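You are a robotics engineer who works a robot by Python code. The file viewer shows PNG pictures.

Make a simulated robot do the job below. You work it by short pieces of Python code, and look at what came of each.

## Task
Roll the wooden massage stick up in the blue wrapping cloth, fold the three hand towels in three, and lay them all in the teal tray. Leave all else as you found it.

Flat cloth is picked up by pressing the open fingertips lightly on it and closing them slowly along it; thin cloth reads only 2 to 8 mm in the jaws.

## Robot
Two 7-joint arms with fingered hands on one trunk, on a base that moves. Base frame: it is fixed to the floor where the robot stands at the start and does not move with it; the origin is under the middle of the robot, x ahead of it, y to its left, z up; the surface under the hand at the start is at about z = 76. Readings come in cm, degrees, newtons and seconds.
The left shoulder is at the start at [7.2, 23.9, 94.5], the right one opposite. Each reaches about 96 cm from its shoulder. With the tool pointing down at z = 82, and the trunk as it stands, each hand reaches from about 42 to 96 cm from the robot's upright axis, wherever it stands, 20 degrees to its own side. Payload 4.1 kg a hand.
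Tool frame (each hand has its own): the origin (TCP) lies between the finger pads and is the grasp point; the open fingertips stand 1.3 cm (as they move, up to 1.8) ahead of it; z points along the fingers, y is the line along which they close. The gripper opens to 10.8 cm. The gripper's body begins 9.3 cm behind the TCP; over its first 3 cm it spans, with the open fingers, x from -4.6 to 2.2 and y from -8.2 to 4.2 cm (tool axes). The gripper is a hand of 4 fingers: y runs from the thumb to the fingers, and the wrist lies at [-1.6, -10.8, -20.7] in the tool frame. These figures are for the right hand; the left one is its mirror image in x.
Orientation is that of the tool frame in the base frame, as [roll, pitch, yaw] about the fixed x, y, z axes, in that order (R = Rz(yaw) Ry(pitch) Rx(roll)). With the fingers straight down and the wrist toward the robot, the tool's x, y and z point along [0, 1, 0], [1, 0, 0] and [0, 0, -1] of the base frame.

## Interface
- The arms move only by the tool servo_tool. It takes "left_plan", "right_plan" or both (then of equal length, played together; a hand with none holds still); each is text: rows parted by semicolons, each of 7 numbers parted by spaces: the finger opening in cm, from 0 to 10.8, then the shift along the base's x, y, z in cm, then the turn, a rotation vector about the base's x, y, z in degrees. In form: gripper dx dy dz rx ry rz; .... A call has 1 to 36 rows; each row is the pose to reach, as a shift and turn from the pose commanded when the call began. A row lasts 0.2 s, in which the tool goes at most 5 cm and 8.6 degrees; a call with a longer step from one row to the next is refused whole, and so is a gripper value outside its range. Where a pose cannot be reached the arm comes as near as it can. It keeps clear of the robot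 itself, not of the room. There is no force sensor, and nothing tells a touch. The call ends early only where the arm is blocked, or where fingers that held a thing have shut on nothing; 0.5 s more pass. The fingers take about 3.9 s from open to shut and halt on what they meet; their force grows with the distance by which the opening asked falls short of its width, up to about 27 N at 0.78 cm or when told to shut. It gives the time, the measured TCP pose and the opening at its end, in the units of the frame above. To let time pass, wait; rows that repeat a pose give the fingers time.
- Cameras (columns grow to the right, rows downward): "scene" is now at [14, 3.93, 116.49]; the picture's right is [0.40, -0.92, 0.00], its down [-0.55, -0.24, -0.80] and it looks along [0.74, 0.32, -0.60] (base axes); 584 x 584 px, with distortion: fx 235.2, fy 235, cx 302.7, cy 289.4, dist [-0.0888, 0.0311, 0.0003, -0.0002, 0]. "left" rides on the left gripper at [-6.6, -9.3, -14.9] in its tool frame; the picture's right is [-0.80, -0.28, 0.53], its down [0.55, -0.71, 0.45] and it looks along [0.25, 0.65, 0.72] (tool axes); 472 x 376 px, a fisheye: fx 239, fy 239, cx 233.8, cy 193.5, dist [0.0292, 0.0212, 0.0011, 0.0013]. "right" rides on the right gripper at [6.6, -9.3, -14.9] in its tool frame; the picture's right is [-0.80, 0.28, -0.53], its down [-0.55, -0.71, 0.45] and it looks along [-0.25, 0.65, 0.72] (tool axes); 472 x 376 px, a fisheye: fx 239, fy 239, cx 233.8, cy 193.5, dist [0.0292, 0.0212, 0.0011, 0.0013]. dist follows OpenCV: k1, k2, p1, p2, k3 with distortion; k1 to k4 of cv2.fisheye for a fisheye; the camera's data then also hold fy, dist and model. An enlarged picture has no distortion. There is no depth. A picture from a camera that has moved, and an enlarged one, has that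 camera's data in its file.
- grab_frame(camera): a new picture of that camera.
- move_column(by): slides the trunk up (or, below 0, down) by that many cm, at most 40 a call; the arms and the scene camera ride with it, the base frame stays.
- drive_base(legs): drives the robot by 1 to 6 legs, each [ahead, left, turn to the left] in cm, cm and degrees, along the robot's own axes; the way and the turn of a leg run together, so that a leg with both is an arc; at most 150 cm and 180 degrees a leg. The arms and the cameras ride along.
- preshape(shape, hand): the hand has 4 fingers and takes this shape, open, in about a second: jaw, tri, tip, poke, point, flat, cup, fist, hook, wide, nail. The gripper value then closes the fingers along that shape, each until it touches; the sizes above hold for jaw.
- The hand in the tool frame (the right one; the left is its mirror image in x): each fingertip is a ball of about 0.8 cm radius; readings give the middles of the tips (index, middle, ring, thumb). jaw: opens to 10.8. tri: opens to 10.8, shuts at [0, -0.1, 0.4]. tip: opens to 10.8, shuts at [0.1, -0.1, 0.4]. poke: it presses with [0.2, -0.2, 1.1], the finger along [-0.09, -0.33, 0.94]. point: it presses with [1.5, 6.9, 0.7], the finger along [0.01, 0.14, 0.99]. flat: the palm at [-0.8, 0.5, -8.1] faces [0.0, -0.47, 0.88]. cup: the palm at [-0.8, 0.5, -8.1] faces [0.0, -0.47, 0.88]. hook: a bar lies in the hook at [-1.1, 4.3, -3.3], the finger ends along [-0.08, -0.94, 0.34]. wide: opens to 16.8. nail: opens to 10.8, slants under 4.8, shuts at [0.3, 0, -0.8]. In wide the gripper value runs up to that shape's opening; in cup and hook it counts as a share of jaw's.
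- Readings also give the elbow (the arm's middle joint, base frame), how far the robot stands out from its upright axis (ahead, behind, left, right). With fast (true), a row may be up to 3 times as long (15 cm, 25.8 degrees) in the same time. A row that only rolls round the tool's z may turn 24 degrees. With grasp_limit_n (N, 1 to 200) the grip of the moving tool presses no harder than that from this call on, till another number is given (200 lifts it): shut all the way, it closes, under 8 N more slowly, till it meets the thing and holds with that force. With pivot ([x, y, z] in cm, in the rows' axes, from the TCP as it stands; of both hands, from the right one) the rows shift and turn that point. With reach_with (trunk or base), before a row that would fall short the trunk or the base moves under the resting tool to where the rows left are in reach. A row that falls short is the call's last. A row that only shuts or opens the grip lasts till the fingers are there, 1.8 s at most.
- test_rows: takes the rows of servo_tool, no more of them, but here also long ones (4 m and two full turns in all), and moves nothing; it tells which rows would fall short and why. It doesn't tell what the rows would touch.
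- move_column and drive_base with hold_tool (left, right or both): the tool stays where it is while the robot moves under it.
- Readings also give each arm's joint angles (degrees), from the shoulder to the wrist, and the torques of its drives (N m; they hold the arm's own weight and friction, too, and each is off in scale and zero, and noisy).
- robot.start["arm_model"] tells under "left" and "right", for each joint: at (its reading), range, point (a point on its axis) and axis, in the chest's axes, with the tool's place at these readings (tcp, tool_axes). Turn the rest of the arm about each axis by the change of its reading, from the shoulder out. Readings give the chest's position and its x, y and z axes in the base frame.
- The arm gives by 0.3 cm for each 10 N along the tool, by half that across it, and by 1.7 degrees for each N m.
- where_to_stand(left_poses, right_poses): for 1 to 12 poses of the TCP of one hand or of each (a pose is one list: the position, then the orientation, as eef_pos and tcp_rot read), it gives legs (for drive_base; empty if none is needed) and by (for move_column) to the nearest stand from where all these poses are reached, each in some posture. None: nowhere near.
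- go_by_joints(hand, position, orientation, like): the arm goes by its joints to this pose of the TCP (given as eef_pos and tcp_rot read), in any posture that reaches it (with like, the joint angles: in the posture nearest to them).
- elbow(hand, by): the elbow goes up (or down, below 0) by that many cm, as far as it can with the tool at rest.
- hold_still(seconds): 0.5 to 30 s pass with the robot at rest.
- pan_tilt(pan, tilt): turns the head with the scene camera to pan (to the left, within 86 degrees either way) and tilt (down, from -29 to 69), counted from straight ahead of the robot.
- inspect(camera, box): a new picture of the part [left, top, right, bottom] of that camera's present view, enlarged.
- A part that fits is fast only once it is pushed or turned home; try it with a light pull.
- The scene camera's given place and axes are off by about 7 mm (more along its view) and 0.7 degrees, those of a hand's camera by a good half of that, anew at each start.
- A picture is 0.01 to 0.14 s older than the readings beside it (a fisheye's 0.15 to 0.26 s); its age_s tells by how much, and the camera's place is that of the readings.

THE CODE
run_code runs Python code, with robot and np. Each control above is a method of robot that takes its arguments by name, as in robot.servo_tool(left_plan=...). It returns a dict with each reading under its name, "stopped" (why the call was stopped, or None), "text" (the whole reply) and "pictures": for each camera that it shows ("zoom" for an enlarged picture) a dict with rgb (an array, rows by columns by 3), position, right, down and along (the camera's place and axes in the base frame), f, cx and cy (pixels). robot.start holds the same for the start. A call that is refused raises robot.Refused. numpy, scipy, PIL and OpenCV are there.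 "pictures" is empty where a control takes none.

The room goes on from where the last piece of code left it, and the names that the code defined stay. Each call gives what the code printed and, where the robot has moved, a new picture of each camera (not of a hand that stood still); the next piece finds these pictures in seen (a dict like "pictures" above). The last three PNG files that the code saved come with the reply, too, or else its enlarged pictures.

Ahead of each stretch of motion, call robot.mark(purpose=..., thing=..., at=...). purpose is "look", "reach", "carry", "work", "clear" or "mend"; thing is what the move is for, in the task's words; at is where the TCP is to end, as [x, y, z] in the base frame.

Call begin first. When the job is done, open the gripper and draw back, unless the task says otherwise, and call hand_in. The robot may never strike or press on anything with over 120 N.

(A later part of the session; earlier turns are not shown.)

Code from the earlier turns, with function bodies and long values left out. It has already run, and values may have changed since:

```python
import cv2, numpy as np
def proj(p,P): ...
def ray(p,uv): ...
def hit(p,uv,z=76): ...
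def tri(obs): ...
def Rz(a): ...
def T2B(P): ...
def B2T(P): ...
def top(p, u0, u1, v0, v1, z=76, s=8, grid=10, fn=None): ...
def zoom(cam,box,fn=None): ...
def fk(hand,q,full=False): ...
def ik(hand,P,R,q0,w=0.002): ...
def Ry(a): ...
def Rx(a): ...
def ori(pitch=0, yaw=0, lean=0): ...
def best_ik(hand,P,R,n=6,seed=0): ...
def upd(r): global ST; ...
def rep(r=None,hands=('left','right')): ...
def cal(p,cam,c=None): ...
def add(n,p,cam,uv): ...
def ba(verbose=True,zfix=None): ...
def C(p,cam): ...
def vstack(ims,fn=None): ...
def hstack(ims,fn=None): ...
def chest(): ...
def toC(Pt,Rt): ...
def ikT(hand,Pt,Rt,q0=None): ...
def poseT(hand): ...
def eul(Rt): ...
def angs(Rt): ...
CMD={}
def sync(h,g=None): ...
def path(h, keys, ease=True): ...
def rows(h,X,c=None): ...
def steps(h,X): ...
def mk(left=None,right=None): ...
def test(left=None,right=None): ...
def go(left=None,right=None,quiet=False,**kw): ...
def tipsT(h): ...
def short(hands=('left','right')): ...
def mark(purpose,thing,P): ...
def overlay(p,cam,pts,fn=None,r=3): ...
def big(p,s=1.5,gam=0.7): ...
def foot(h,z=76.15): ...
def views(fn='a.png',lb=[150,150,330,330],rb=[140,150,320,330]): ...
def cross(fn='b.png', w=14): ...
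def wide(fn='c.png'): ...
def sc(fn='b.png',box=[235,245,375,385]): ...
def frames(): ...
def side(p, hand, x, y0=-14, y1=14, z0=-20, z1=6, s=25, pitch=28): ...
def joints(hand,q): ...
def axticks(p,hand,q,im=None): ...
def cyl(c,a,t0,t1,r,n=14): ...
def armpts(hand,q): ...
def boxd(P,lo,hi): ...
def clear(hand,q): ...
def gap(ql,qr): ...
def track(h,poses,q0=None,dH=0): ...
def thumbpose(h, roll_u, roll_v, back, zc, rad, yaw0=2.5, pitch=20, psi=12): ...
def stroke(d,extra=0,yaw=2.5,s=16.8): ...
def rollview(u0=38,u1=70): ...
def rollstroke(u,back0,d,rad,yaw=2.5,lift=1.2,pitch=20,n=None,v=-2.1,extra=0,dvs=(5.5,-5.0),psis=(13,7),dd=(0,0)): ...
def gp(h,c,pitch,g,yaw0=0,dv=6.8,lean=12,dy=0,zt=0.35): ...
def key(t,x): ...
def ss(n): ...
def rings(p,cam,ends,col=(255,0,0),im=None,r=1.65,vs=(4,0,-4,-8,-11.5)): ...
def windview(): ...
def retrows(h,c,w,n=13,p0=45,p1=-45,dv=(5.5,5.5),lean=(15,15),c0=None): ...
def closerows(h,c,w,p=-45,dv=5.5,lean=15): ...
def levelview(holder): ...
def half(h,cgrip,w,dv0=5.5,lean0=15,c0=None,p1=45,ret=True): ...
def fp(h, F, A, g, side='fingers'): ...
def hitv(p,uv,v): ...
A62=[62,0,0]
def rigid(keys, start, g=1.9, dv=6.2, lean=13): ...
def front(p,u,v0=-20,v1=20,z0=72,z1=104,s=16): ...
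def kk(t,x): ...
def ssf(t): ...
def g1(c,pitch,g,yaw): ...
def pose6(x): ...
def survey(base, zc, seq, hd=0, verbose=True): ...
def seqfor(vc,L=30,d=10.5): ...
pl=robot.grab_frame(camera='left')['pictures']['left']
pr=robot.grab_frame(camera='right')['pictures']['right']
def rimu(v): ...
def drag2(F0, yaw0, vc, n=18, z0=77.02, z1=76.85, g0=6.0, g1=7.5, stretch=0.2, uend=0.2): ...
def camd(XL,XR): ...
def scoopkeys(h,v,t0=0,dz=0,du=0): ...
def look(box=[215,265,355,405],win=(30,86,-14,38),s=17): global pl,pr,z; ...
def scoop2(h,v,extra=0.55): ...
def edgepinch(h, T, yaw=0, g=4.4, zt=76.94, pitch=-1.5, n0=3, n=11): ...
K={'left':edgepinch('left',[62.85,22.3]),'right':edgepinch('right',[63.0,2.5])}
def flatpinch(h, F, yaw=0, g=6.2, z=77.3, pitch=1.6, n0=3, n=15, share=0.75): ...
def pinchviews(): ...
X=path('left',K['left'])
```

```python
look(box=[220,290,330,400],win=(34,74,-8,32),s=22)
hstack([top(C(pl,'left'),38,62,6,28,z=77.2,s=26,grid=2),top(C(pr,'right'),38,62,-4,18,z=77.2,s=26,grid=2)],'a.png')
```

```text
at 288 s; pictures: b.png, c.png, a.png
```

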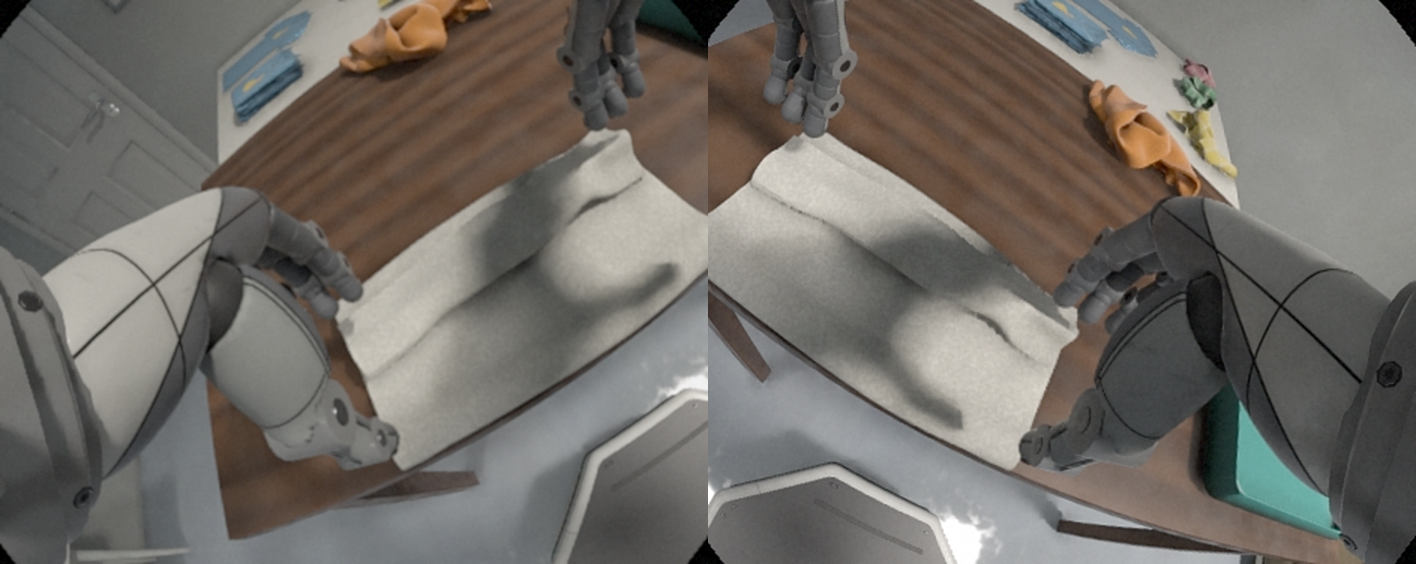

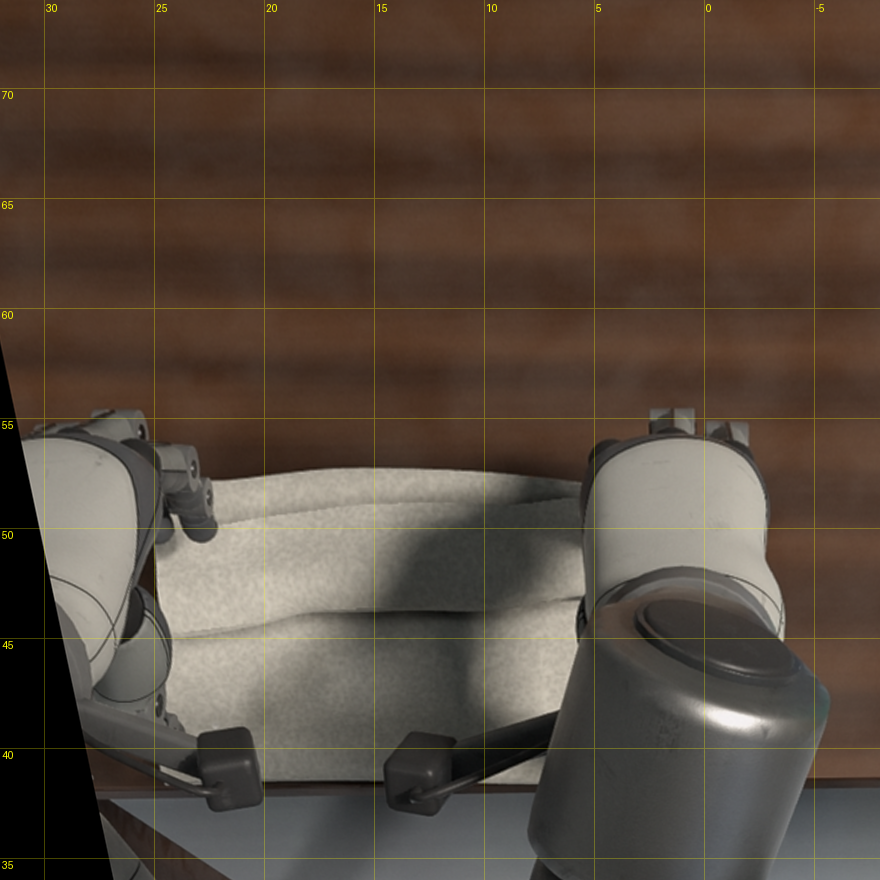

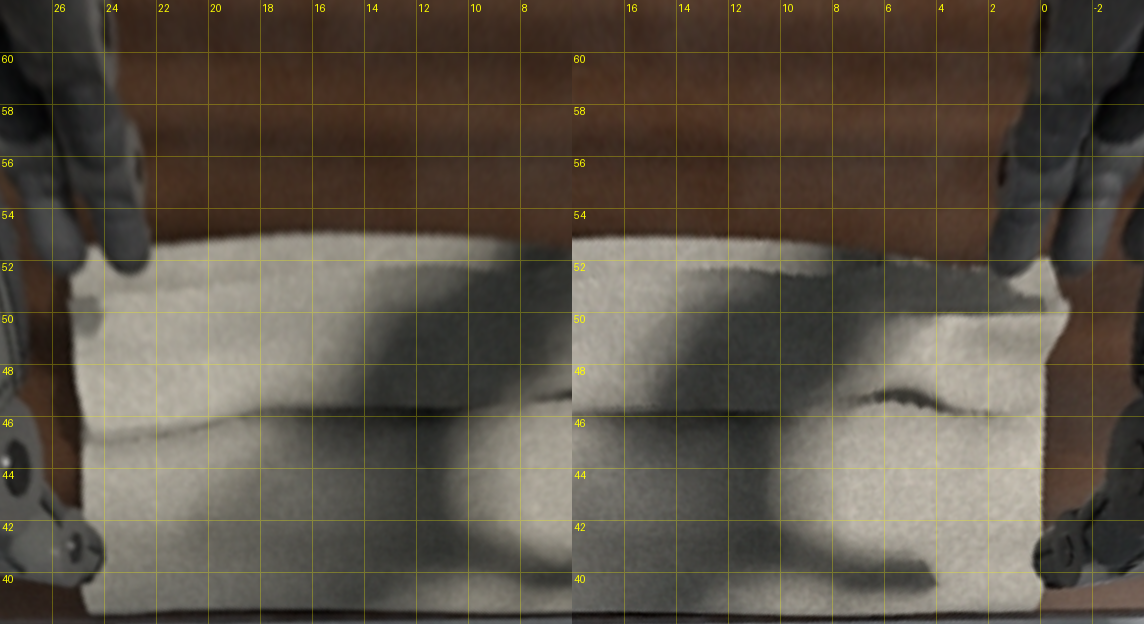

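```python
for h,v in (('left',22.0),('right',2.5)):
    ue=rimu(v)
    K[h]=[kk(6,fp(h,[42.3,v,80.3],[30,0,0],7.5)),kk(9,fp(h,[41.9,v,77.6],[38,0,0],7.5)),kk(10,fp(h,[41.8,v,77.05],[38,0,0],7.5)),kk(14,fp(h,[ue+0.1,v,77.05],[38,0,0],7.5))]
X=path('right',K['right'])
for x in X: R=ori(*x[3:6]); print((x[:3]+R@[0,x[6]/2+.8,.39]).round(1),(x[:3]+R@[0,-x[6]/2-.8,.28]).round(1))
test(K['left'],K['right'])
mark('mend','cream hand towel',[35,12.3,74.5])
r=go(K['left'],K['right'])
```

```text
[47.2  2.4 82.4] [38.1  2.4 82.2]
[46.2  2.4 82.2] [37.1  2.4 81.2]
[45.   2.4 81.9] [36.1  2.4 79.9]
[43.8  2.5 81.5] [35.2  2.5 78.5]
[42.8  2.5 80.9] [34.5  2.5 77.1]
[42.3  2.5 80.3] [34.4  2.5 75.8]
[42.1  2.5 79.5] [34.5  2.5 74.5]
[42.   2.5 78.5] [34.6  2.5 73.1]
[41.9  2.5 77.6] [34.7  2.5 72.1]
[41.8  2.5 77. ] [34.6  2.5 71.5]
[41.3  2.5 77. ] [34.1  2.5 71.5]
[40.4  2.5 77. ] [33.2  2.5 71.5]
[39.4  2.5 77. ] [32.2  2.5 71.5]
[38.8  2.5 77. ] [31.5  2.5 71.5]
rows 14 {'left': (np.float64(1.45), np.float64(6.36)), 'right': (np.float64(1.43), np.float64(6.36))}
every row is in reach
left fingertips at the last pose, as now bent (base frame): [[28.7, 33.1, 77.0], [28.0, 34.9, 76.9], [27.2, 36.5, 77.3], [21.5, 31.9, 71.5]]
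right fingertips at the last pose, as now bent (base frame): [[35.2, 16.6, 77.0], [35.8, 14.9, 77.0], [36.3, 13.2, 77.4], [28.9, 12.9, 71.6]]
t 291.2 left P [34.67 21.96 74.76] A [38.7  0.1  0.1] err [-0.   -0.04  0.2 ] w 7.53 cmd 7.5 q [ -28   31  -43   82 -119  -48  146] tq [-8.15  6.05 -0.26  3.23  0.29  0.44  0.01]
     tool tips [[-0.86, 4.7, 0.48], [0.86, 4.69, 0.45], [2.77, 4.59, 0.0], [0.47, -4.48, 0.34]] tip z [76.52 76.54 76.83 70.89]
t 291.2 right P [34.95  2.54 74.73] A [38.6 -0.1 -0.2] err [-0.    0.04  0.17] w 7.73 cmd 7.5 q [ -4  11 -86  66 -83 -80 123] tq [-0.91 -3.21 -0.73  5.76 -0.06  0.11 -0.06]
     tool tips [[0.91, 4.52, 0.4], [-1.0, 4.62, 0.42], [-2.79, 4.64, 0.02], [-0.5, -4.49, 0.36]] tip z [76.43 76.49 76.82 70.85]
at 291 s; pictures: scene, right, left
```

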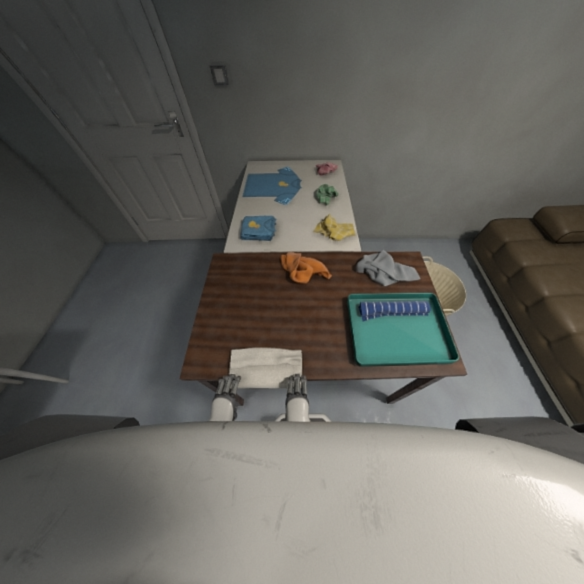

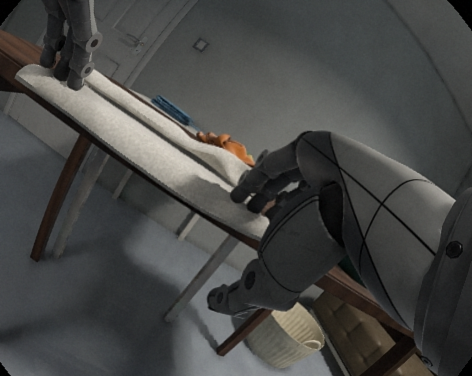

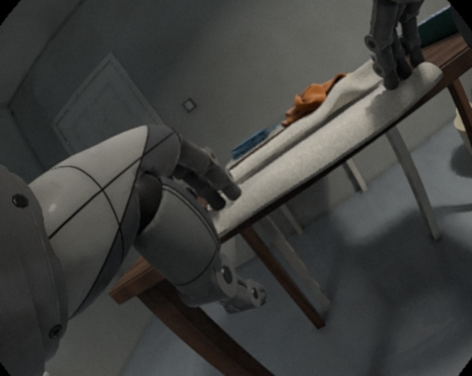

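```python
look(box=[220,305,330,415],win=(28,62,-8,32),s=22)
```

```text
at 292 s; pictures: b.png, c.png
```

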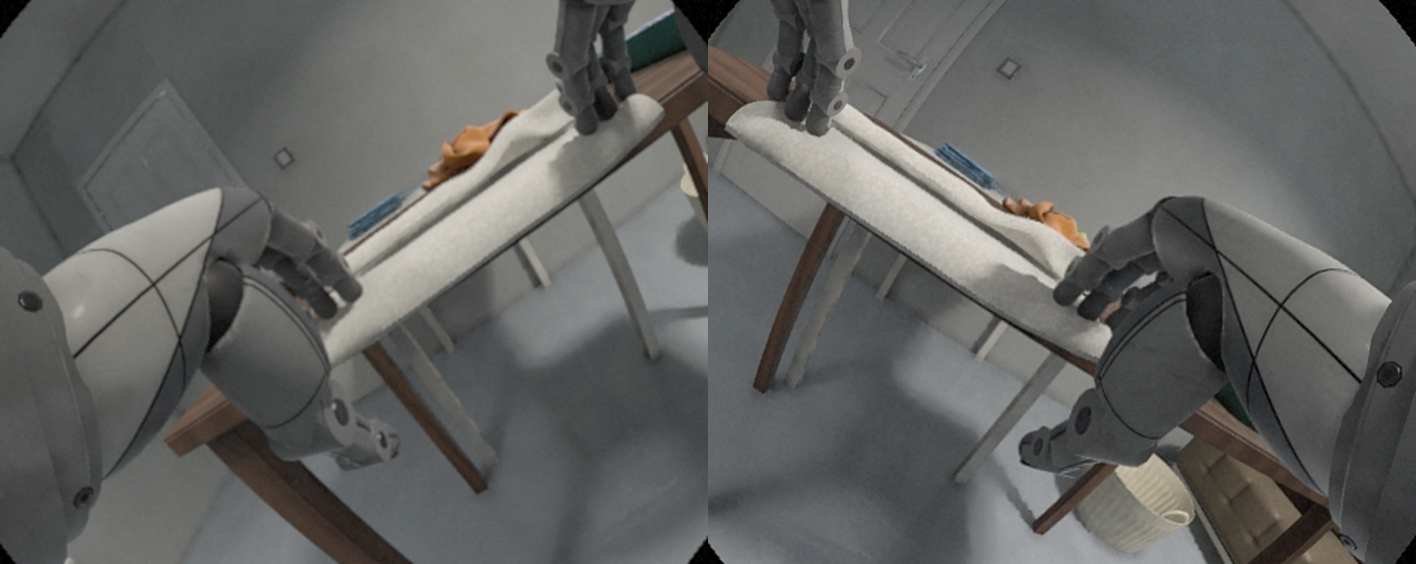

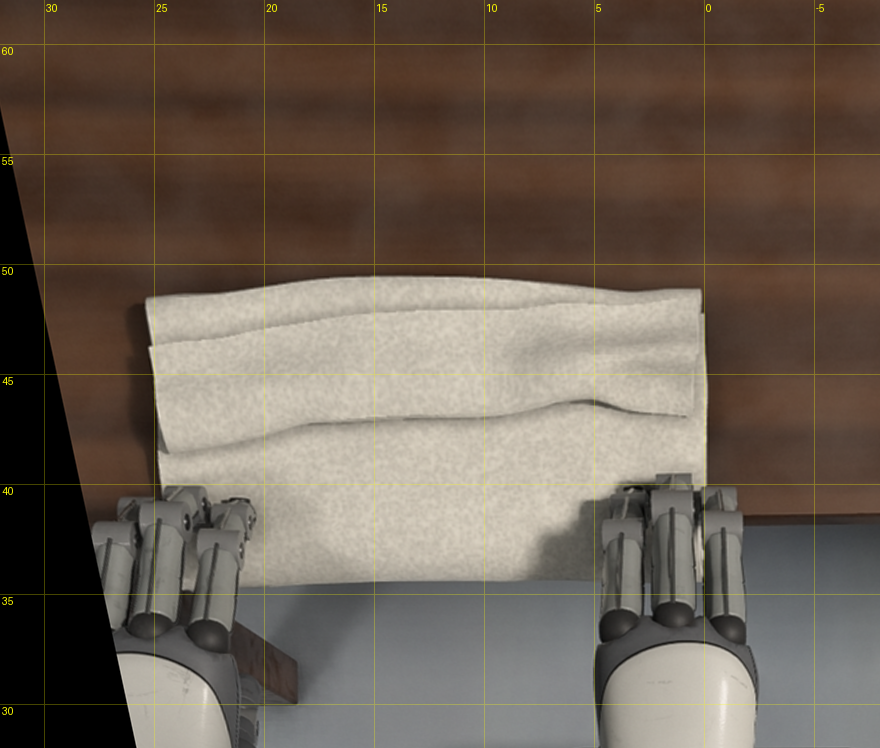

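```python
def scoop3(h,v,t=0.3):
    # t: thickness beyond one layer
    ue=rimu(v)
    return [kk(3,fp(h,[ue+0.2,v,77.7+t],[50,0,0],6.8)),kk(6,fp(h,[ue+0.7,v,77.8+t],A62,5.3)),kk(9,fp(h,[ue-1.05,v,73.4],A62,3.7+t,'thumb')),
          kk(12,fp(h,[ue-1.15,v,75.0],A62,2.1+t,'thumb')),kk(17,fp(h,[ue-1.3,v,75.95],A62,0,'thumb'))]
K={'left':scoop3('left',22.0),'right':scoop3('right',2.5)}
mark('mend','cream hand towel',[37.5,12.3,76.7])
r=go(K['left'],K['right'],grasp_limit_n=10)
```

```text
t 296.5 left P [37.07 21.96 77.  ] A [62.2 -0.1  0.2] err [-0.16 -0.04  0.21] w 0.0 cmd 0.0 q [ -20   26  -44   65 -134  -74  160] tq [-4.34  5.3   0.52  2.38  0.47  0.32  0.  ]
     tool tips [[-0.87, 0.7, 0.61], [1.0, 0.86, 0.65], [2.85, 0.24, 0.11], [0.05, -1.21, 0.39]] tip z [76.53 76.66 76.37 74.95]
t 296.5 right P [37.46  2.55 76.88] A [62.1 -0.  -0.2] err [-0.04  0.05  0.09] w 0.21 cmd 0.0 q [  0   4 -88  44 -97 -96 139] tq [ 1.27 -4.82  0.48  6.17 -0.36 -0.21  0.03]
     tool tips [[0.85, 0.84, 0.53], [-0.89, 0.9, 0.45], [-2.81, 0.24, 0.08], [0.12, -1.04, 0.29]] tip z [76.57 76.67 76.26 75.02]
at 296 s; pictures: scene, right, left
```

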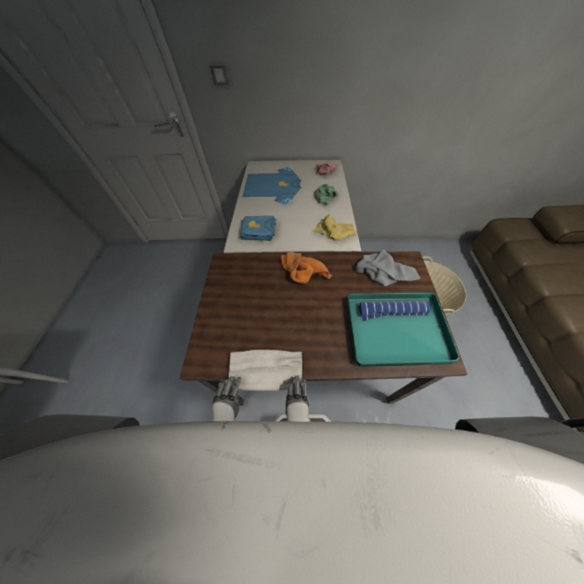

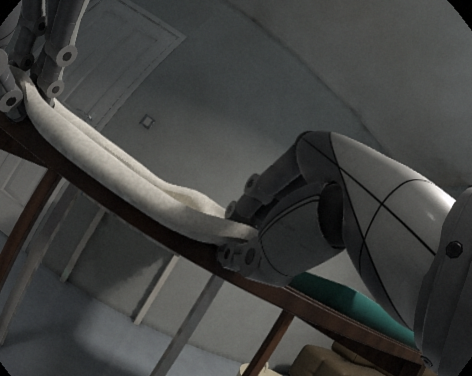

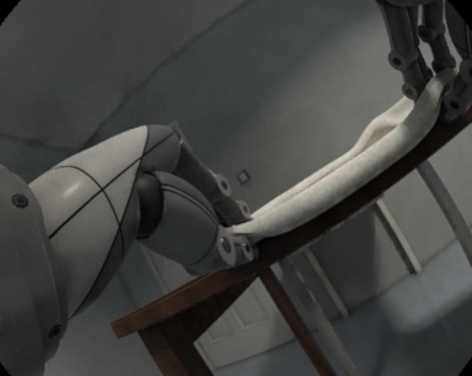

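```python
look(box=[220,305,330,415],win=(28,62,-8,32),s=22); views('a.png')
for h in ('left','right'):
    c=CMD[h]; v=c[1]
    K[h]=[(3,[c[0]+0.2,v,80.5],[57,0,0],0),(7,[41,v,89],[44,0,0],0),(12,[49,v,99],[28,0,0],0),(17,[57,v,104.5],[15,0,0],0)]
test(K['left'],K['right'])
```

```text
rows 17 {'left': (np.float64(2.73), np.float64(3.59)), 'right': (np.float64(2.74), np.float64(3.59))}
every row is in reach
left fingertips at the last pose, as now bent (base frame): [[46.9, 39.8, 104.1], [46.3, 41.7, 104.1], [45.0, 43.1, 104.4], [44.8, 40.0, 103.8]]
right fingertips at the last pose, as now bent (base frame): [[53.1, 23.2, 104.2], [53.8, 21.7, 104.3], [53.8, 19.7, 104.5], [51.6, 21.9, 103.9]]
at 296 s; pictures: scene, b.png, c.png, a.png
```

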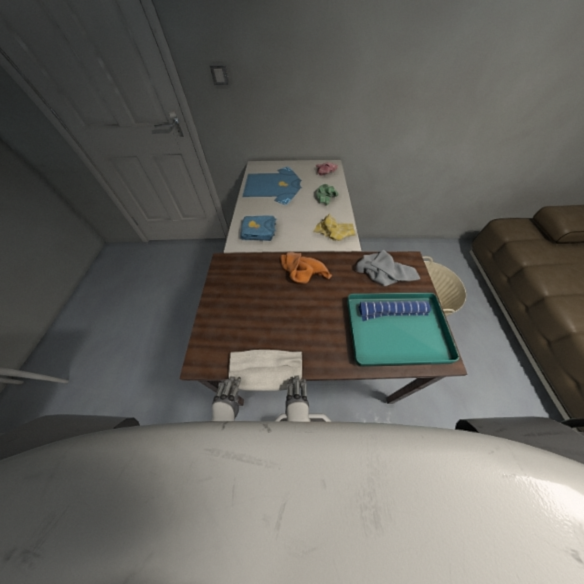

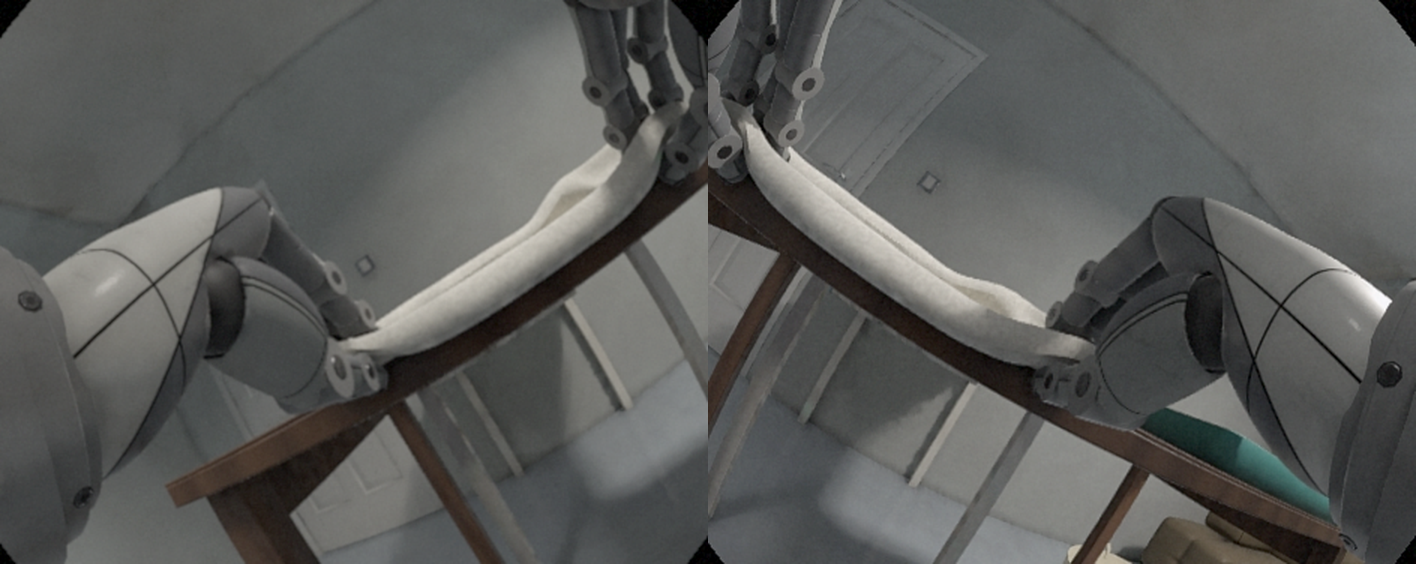

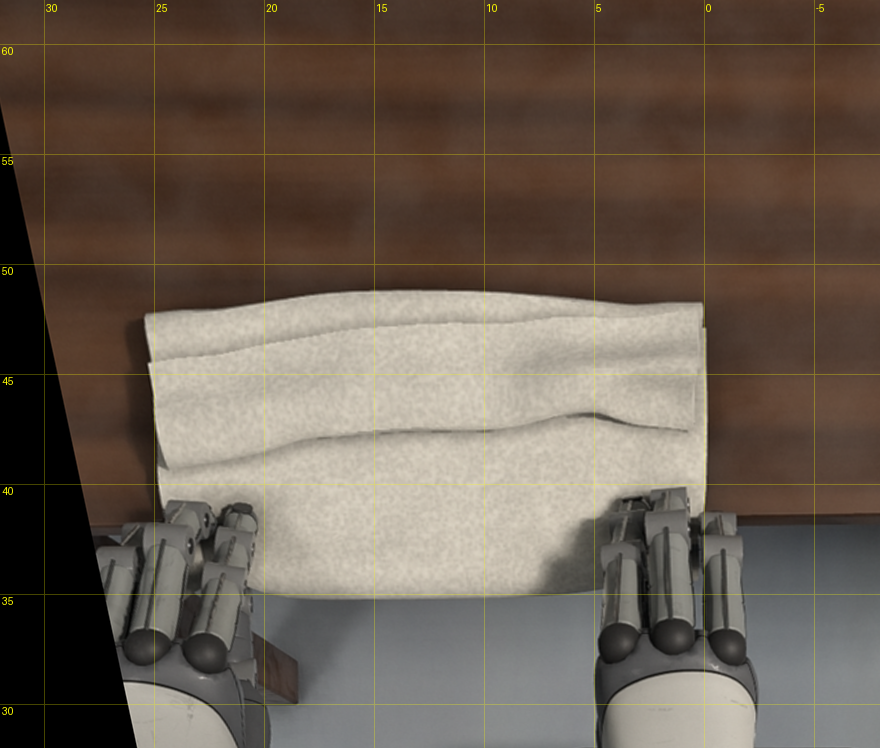

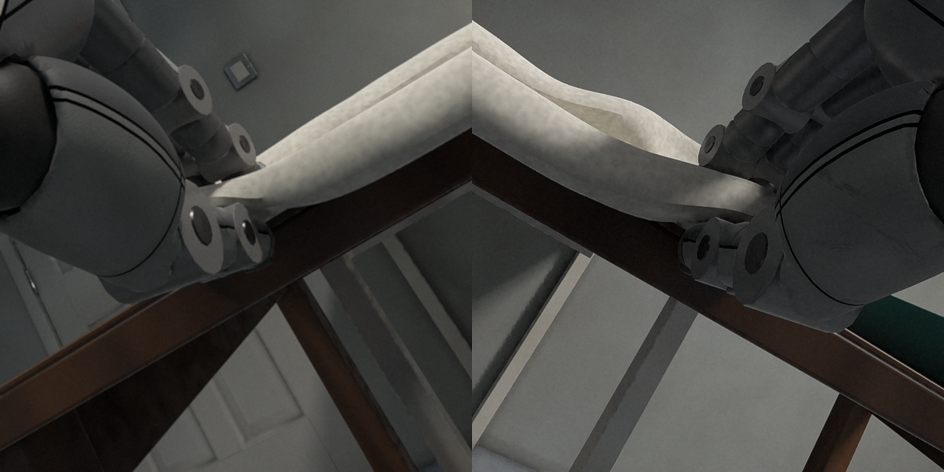

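```python
mark('mend','cream hand towel',[57,12.3,104.5])
r=go(K['left'],K['right'])
```

```text
t 300.4 left P [ 57.    22.05 104.5 ] A [14.9  0.2 -0.1] err [0.   0.05 0.  ] w 0.0 cmd 0.0 q [  4  35 -36 138  -8 -83  50] tq [ 8.24  5.1   3.94  8.   -1.7   0.73  0.08]
     tool tips [[-0.91, 0.51, 0.5], [0.98, 0.36, 0.49], [2.82, 0.11, -0.06], [-0.02, -1.4, 0.47]] tip z [103.35 103.32 103.78 102.89]
t 300.4 right P [ 57.07   2.61 104.56] A [15.   0.1  0.1] err [0.07 0.11 0.06] w 0.0 cmd 0.0 q [ 18   3 -57 118 -30 -97  53] tq [10.84 -4.81  3.26  8.84 -1.36  0.76  0.14]
     tool tips [[0.97, 0.59, 0.39], [-0.94, 0.91, 0.45], [-2.79, 0.11, 0.09], [-0.06, -1.24, 0.44]] tip z [103.54 103.56 103.7  103.01]
at 301 s; pictures: scene, right, left
```

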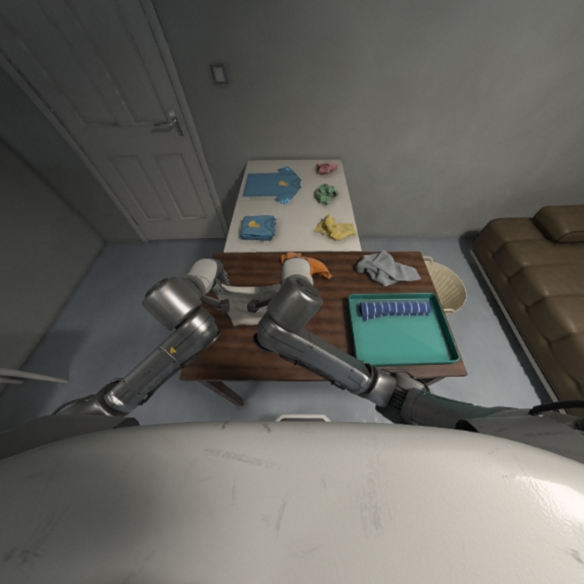

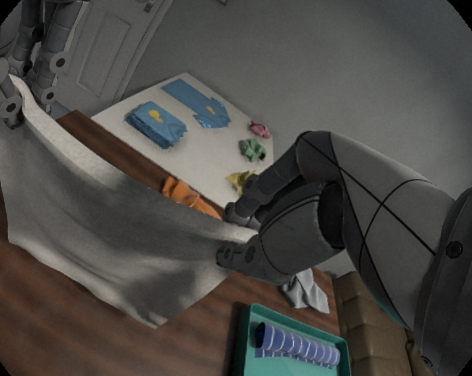

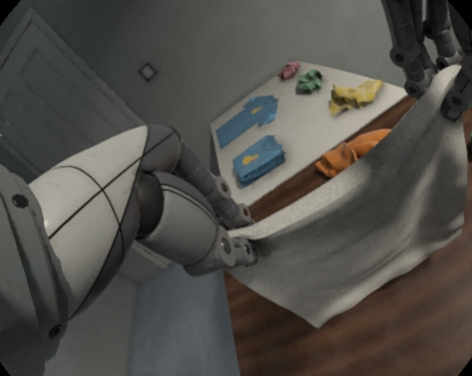

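```python
z=zoom('scene',[180,250,340,410],'a.png')
pl=robot.grab_frame(camera='left')['pictures']['left']; pr=robot.grab_frame(camera='right')['pictures']['right']
hstack([big(pl),big(pr)],'b.png')
```

```text
at 303 s; pictures: a.png, b.png
```

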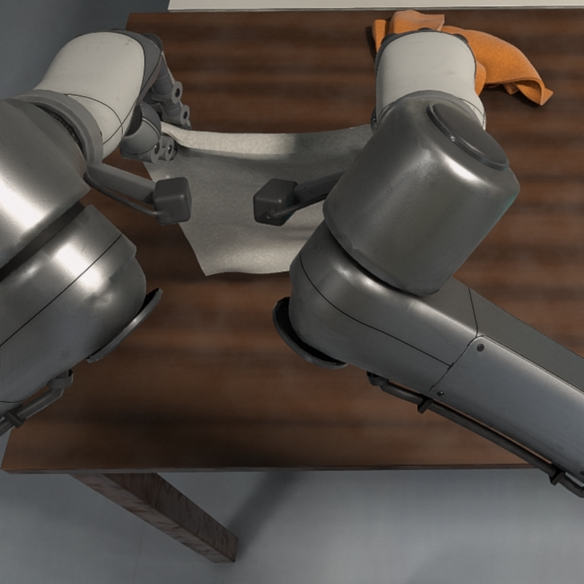

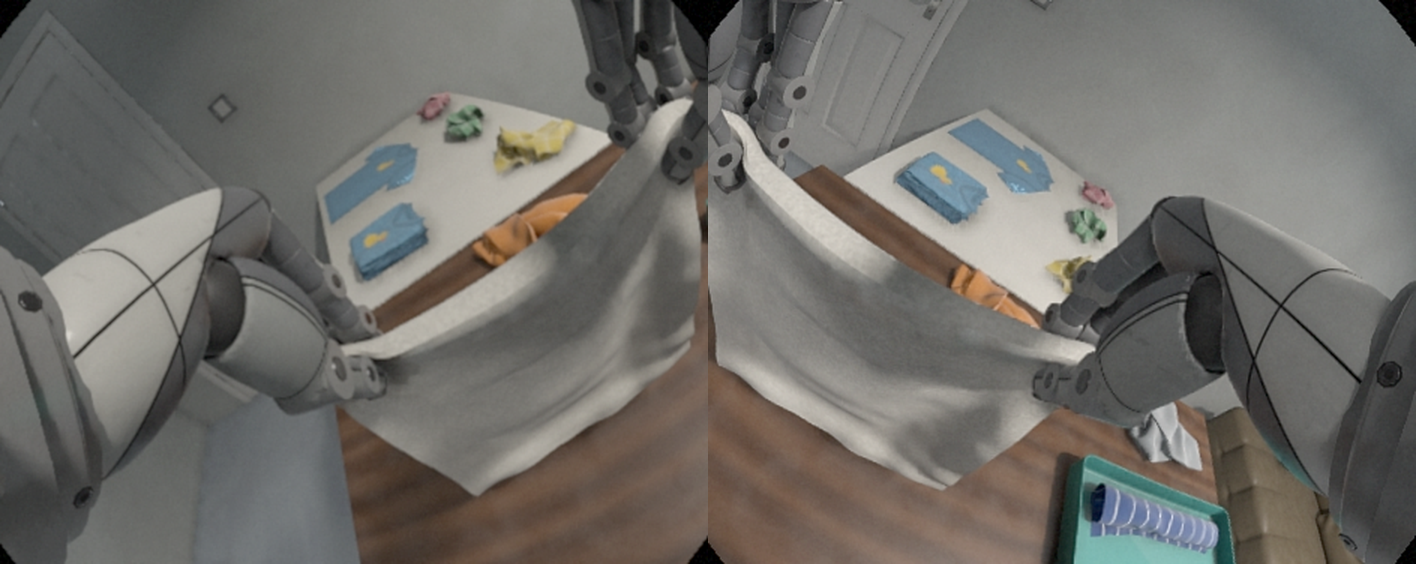

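```python
cl,cr=C(pl,'left'),C(pr,'right')
for a,b in (((318.7,330),(6,240)),((460,230),(157.3,326))):
    o=tri([(cl,a),(cr,b)]); print(o if not isinstance(o,tuple) else o, B2T(np.array(o[0] if isinstance(o,tuple) else o)))
hstack([hitv and side(pl,'left',0) if False else big(zoom('left',[220,220,380,376]),1.2),big(zoom('right',[90,220,250,376]),1.2)],'a.png')
```

```text
(array([43.75, 41.98, 82.26]), [0.12, 0.12]) [55.6  24.2  82.26]
(array([53.2 , 19.48, 82.79]), [0.02, 0.02]) [56.65 -0.19 82.79]
at 303 s; pictures: a.png
```

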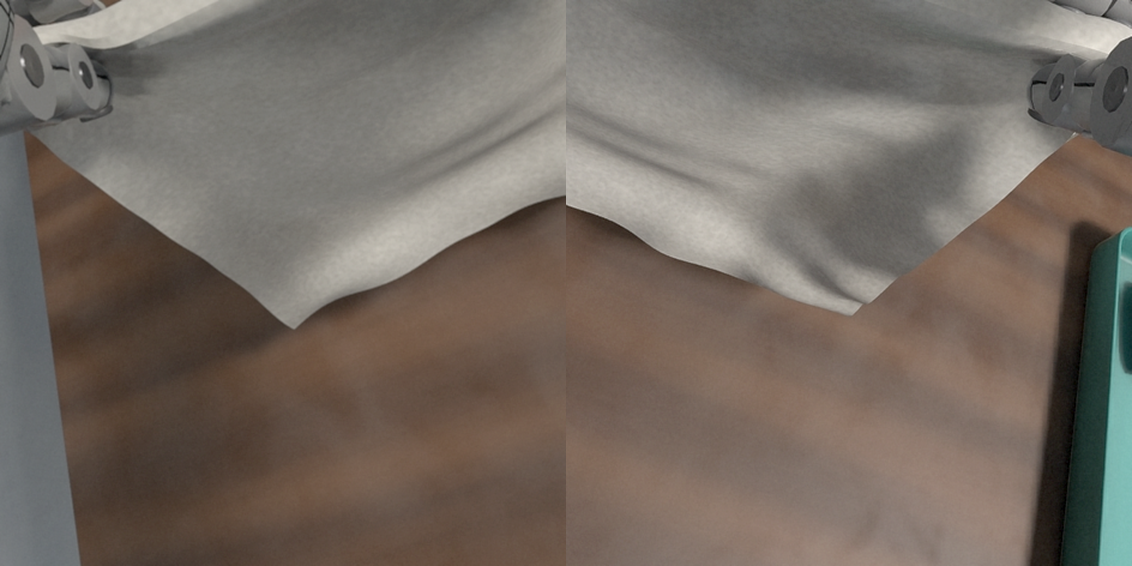

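```python
mark('carry','cream hand towel',[57,-1.7,104.5])
r=robot.drive_base(legs=[[0,-14,0]]); upd(r); print(r['stopped'],r['robot x, y, heading'],B2T(np.r_[r['robot x, y, heading'][:2],0]))
for h in ('left','right'): sync(h,0)
short(); print(CMD)
```

```text
None [11.42, -11.17, 20.4] [  6.84 -14.44   0.  ]
t 304.5 left P [ 56.94   7.62 104.5 ] A [15.   0.3 -0.1] err [0. 0. 0.] w 0.0 cmd 0.0 q [  4  35 -36 138  -8 -83  50] tq [ 7.97  5.9   4.23  7.84 -1.59  0.72  0.05]
     tool tips [[-0.91, 0.51, 0.5], [0.98, 0.36, 0.49], [2.82, 0.11, -0.06], [-0.02, -1.4, 0.47]] tip z [103.35 103.32 103.78 102.88]
t 304.5 right P [ 57.03 -11.81 104.49] A [15.2  0.2  0.1] err [0. 0. 0.] w 0.0 cmd 0.0 q [ 18   3 -57 118 -30 -97  53] tq [11.73 -5.59  3.36  7.64 -1.35  0.55  0.1 ]
     tool tips [[0.97, 0.59, 0.39], [-0.94, 0.91, 0.45], [-2.79, 0.11, 0.09], [-0.06, -1.24, 0.44]] tip z [103.47 103.49 103.63 102.94]
{'left': array([ 56.94,   7.62, 104.5 ,  15.  ,   0.3 ,  -0.1 ,   0.  ]), 'right': array([ 57.03, -11.81, 104.49,  15.2 ,   0.2 ,   0.1 ,   0.  ])}
at 305 s; pictures: scene, right, left
```

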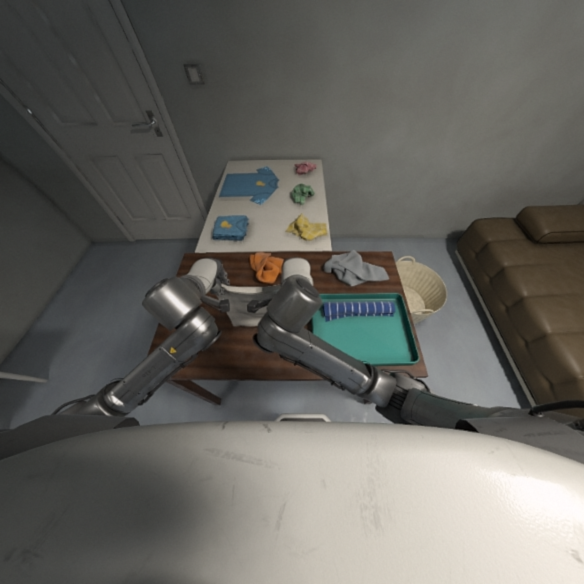

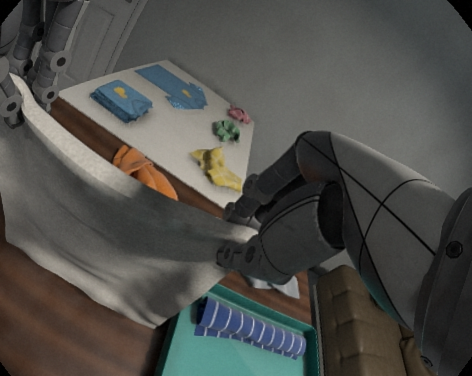

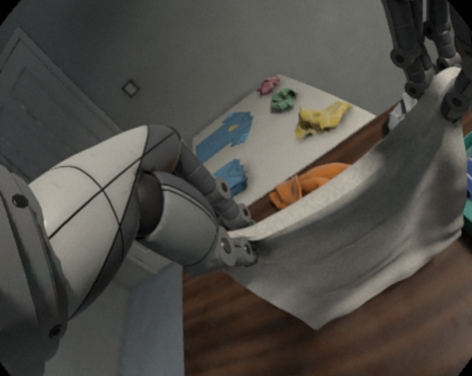

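```python
z=zoom('scene',[300,275,435,390])
top(C(z,'scene'),38,78,-60,-12,z=76.4,s=20,grid=5,fn='b.png')
for h,v in (('left',8.0),('right',-11.6)):
    K[h]=[(3,[59.5,v,101.2],[14,0,0],0),(5,[60,v,99.6],[14,0,0],0),(6,[56.5,v,98.3],[15,0,0],0),(8,[48.5,v,94.8],[18,0,0],0),(10,[43,v,91.3],[20,0,0],0),(12,[41,v,89],[20,0,0],0)]
test(K['left'],K['right']); print(path('left',K['left']).round(1)[:,:4])
```

```text
rows 12 {'left': (np.float64(4.44), np.float64(1.51)), 'right': (np.float64(4.44), np.float64(1.51))}
every row is in reach
left fingertips at the last pose, as now bent (base frame): [[36.6, 21.1, 88.7], [35.8, 22.8, 88.7], [34.8, 24.4, 89.1], [34.6, 21.3, 88.1]]
right fingertips at the last pose, as now bent (base frame): [[42.7, 4.5, 88.9], [43.6, 2.7, 88.8], [43.5, 0.8, 89.0], [41.5, 3.0, 88.3]]
[[ 57.7   7.7 103.7  14.7]
 [ 58.8   7.9 102.4  14.2]
 [ 59.5   8.  101.2  14. ]
 [ 59.8   8.  100.4  14. ]
 [ 60.    8.   99.6  14. ]
 [ 56.5   8.   98.3  15. ]
 [ 52.4   8.   96.6  16.5]
 [ 48.5   8.   94.8  18. ]
 [ 45.3   8.   93.   19.3]
 [ 43.    8.   91.3  20. ]
 [ 41.6   8.   89.9  20. ]
 [ 41.    8.   89.   20. ]]
at 306 s; pictures: scene, b.png
```

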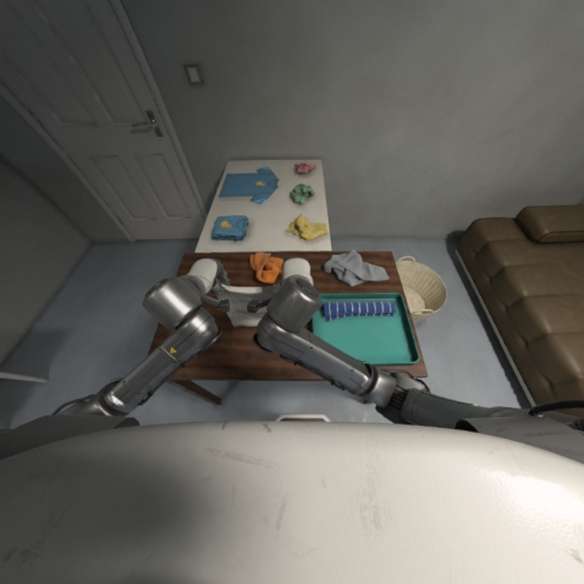

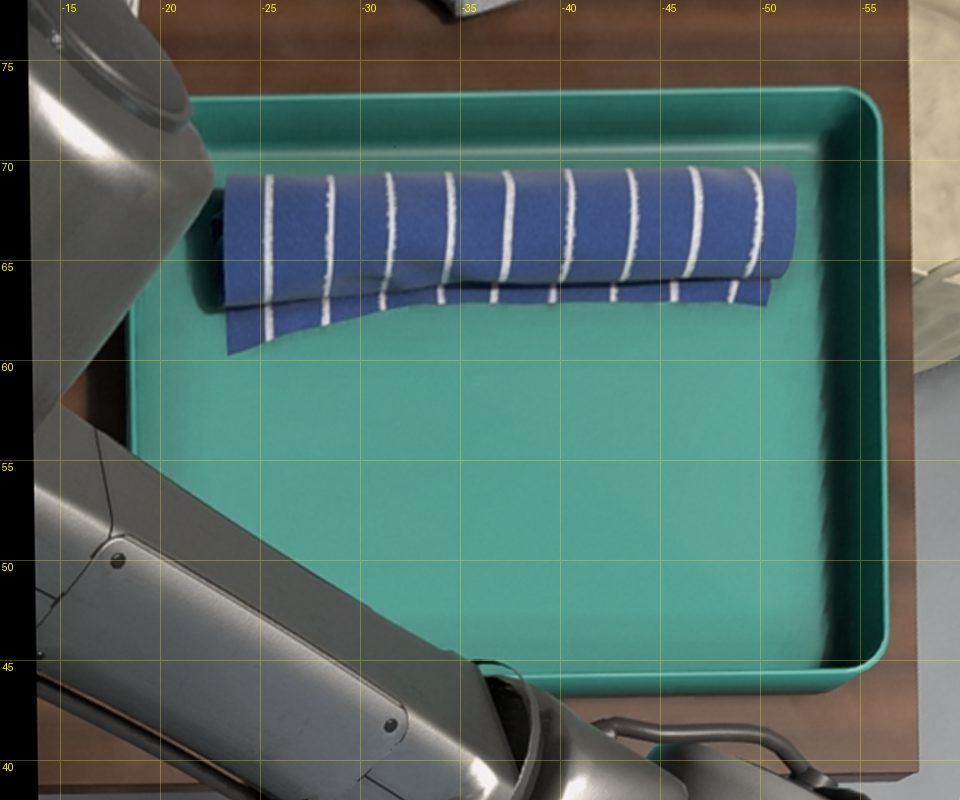

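```python
mark('work','cream hand towel',[41,-1.8,89])
r=go(K['left'],K['right'])
```

```text
t 309.4 left P [40.97  7.97 89.04] A [19.9 -0.   0. ] err [-0.03 -0.03  0.04] w 0.0 cmd 0.0 q [-32  30 -38 124 -46 -41  65] tq [-3.13  3.65  1.56 10.09 -1.31  0.44  0.01]
     tool tips [[-0.91, 0.51, 0.5], [0.92, 0.49, 0.6], [2.82, 0.11, -0.06], [-0.02, -1.4, 0.47]] tip z [87.94 87.84 88.33 87.32]
t 309.4 right P [ 40.9  -11.58  89.01] A [19.9 -0.1  0.1] err [-0.1   0.02  0.01] w 0.0 cmd 0.0 q [ -3  14 -78 108 -55 -82  80] tq [ 3.69 -5.21  1.73  9.12 -1.53  0.21  0.13]
     tool tips [[0.77, 0.61, 0.48], [-1.01, 0.64, 0.49], [-2.79, 0.11, 0.09], [-0.06, -1.24, 0.44]] tip z [87.97 87.97 88.16 87.37]
at 309 s; pictures: scene, right, left
```

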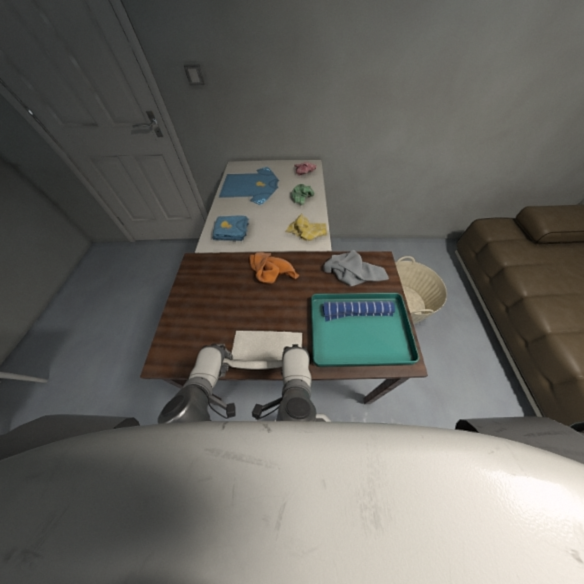

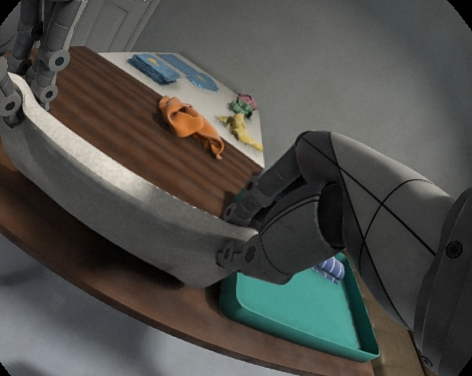

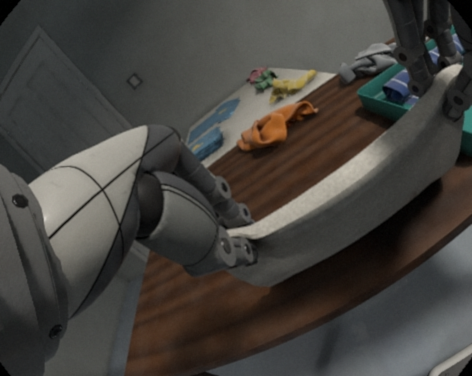

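```python
BX=[220,290,330,400]; WIN=(34,74,-22,18)
look(box=BX,win=WIN,s=22)
```

```text
at 309 s; pictures: b.png, c.png
```

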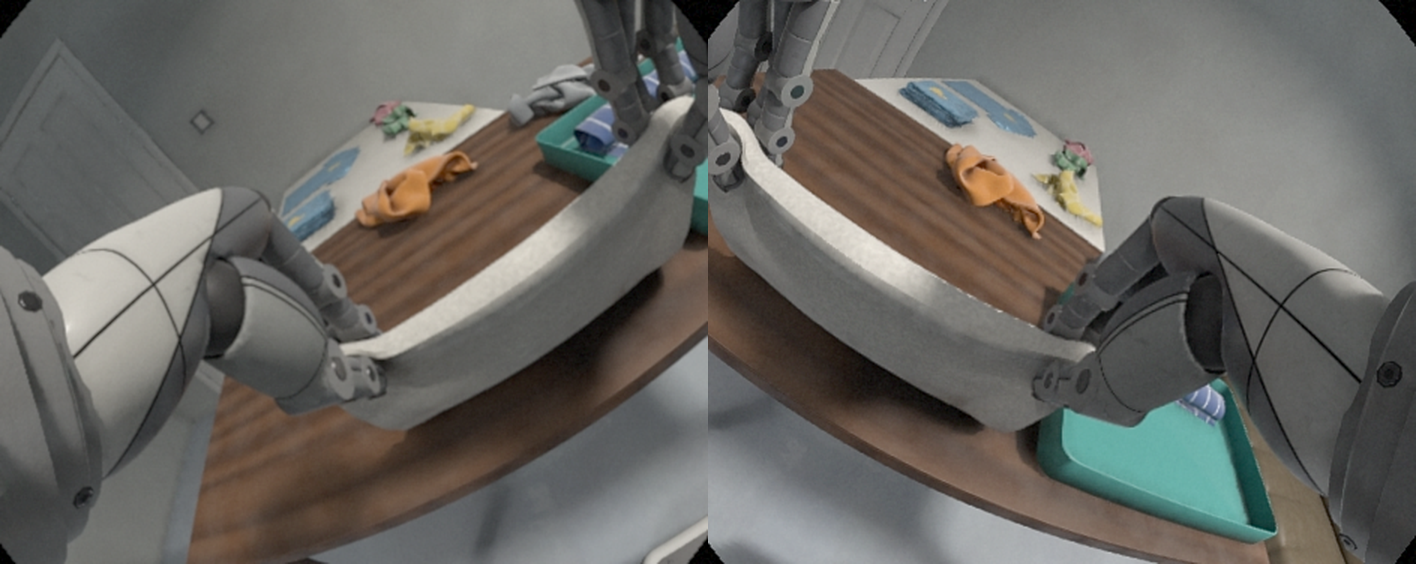

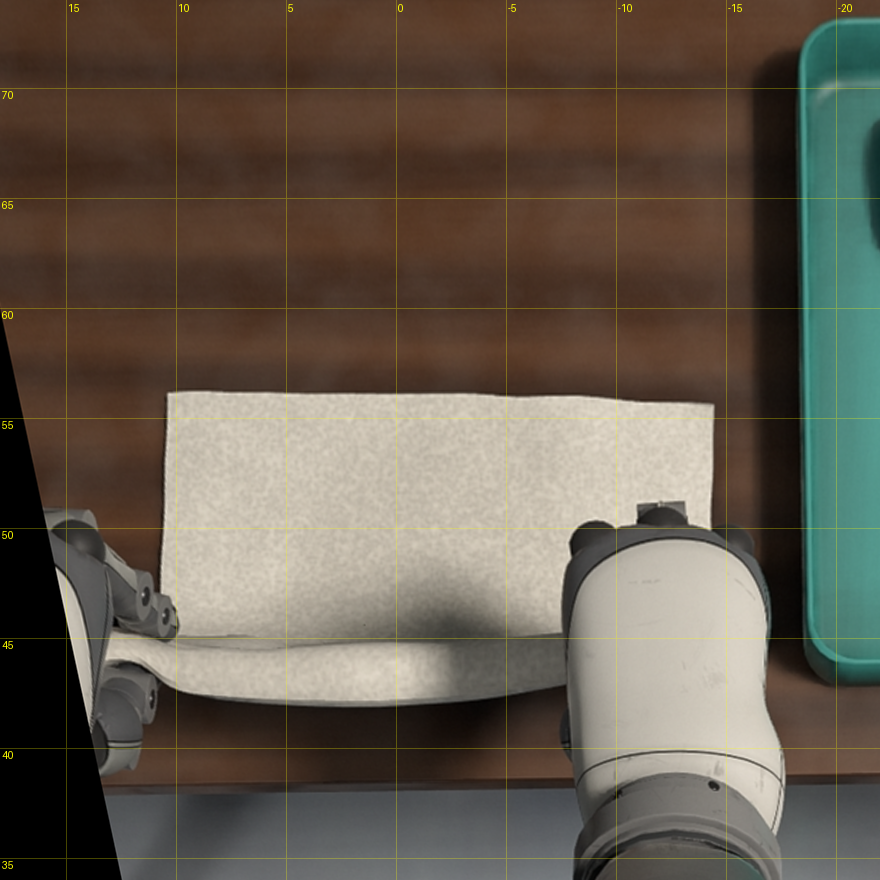

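```python
def turnover(h,v,uh,R=9.4,zend=79.3):
    # uh: the hinge; the pinch swings round it
    c=CMD[h]; vv=lambda s:c[1]+(v-c[1])*s
    return [(2,[max(c[0],uh-1.9),vv(.2),77.3+R+0.4],[14,0,0],0),(4,[uh+1.0,vv(.5),77.2+R],[4,0,0],0),(7,[uh+5.2,vv(.9),77.2+R*0.82],[-12,0,0],0),(10,[uh+8.0,v,77.2+R*0.48],[-26,0,0],0),(13,[uh+8.9,v,zend],[-33,0,0],0)]
K={'left':turnover('left',7.8,43.2),'right':turnover('right',-11.85,42.9)}
test(K['left'],K['right'])
mark('work','cream hand towel',[52,-2,79.3])
r=go(K['left'],K['right'])
```

```text
rows 13 {'left': (np.float64(1.75), np.float64(5.45)), 'right': (np.float64(1.82), np.float64(5.45))}
every row is in reach
left fingertips at the last pose, as now bent (base frame): [[46.6, 24.6, 78.6], [45.9, 26.3, 78.6], [45.2, 28.0, 79.3], [44.8, 24.9, 79.7]]
right fingertips at the last pose, as now bent (base frame): [[52.6, 7.7, 78.6], [53.3, 6.0, 78.5], [53.6, 4.2, 79.2], [51.5, 6.4, 79.7]]
t 312.7 left P [52.16  7.76 79.34] A [-32.8   0.1  -0.3] err [ 0.06 -0.04  0.04] w 0.0 cmd 0.0 q [ 12  29 -40 101  27 -87  43] tq [12.    5.02  4.37  7.21 -1.26  0.29  0.03]
     tool tips [[-0.86, 0.46, 0.48], [0.93, 0.41, 0.54], [2.82, 0.11, -0.06], [-0.02, -1.4, 0.47]] tip z [77.89 77.86 78.52 78.9 ]
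t 312.7 right P [ 51.68 -11.81  79.35] A [-33.   -0.2   0. ] err [-0.12  0.04  0.05] w 0.0 cmd 0.0 q [ 23   6 -56  86  19 -91  62] tq [13.83 -2.55  4.97  8.48 -1.02  0.27 -0.1 ]
     tool tips [[0.86, 0.48, 0.36], [-0.99, 0.62, 0.47], [-2.79, 0.11, 0.09], [0.06, -1.25, 0.37]] tip z [77.99 77.82 78.41 78.92]
at 313 s; pictures: scene, right, left
```

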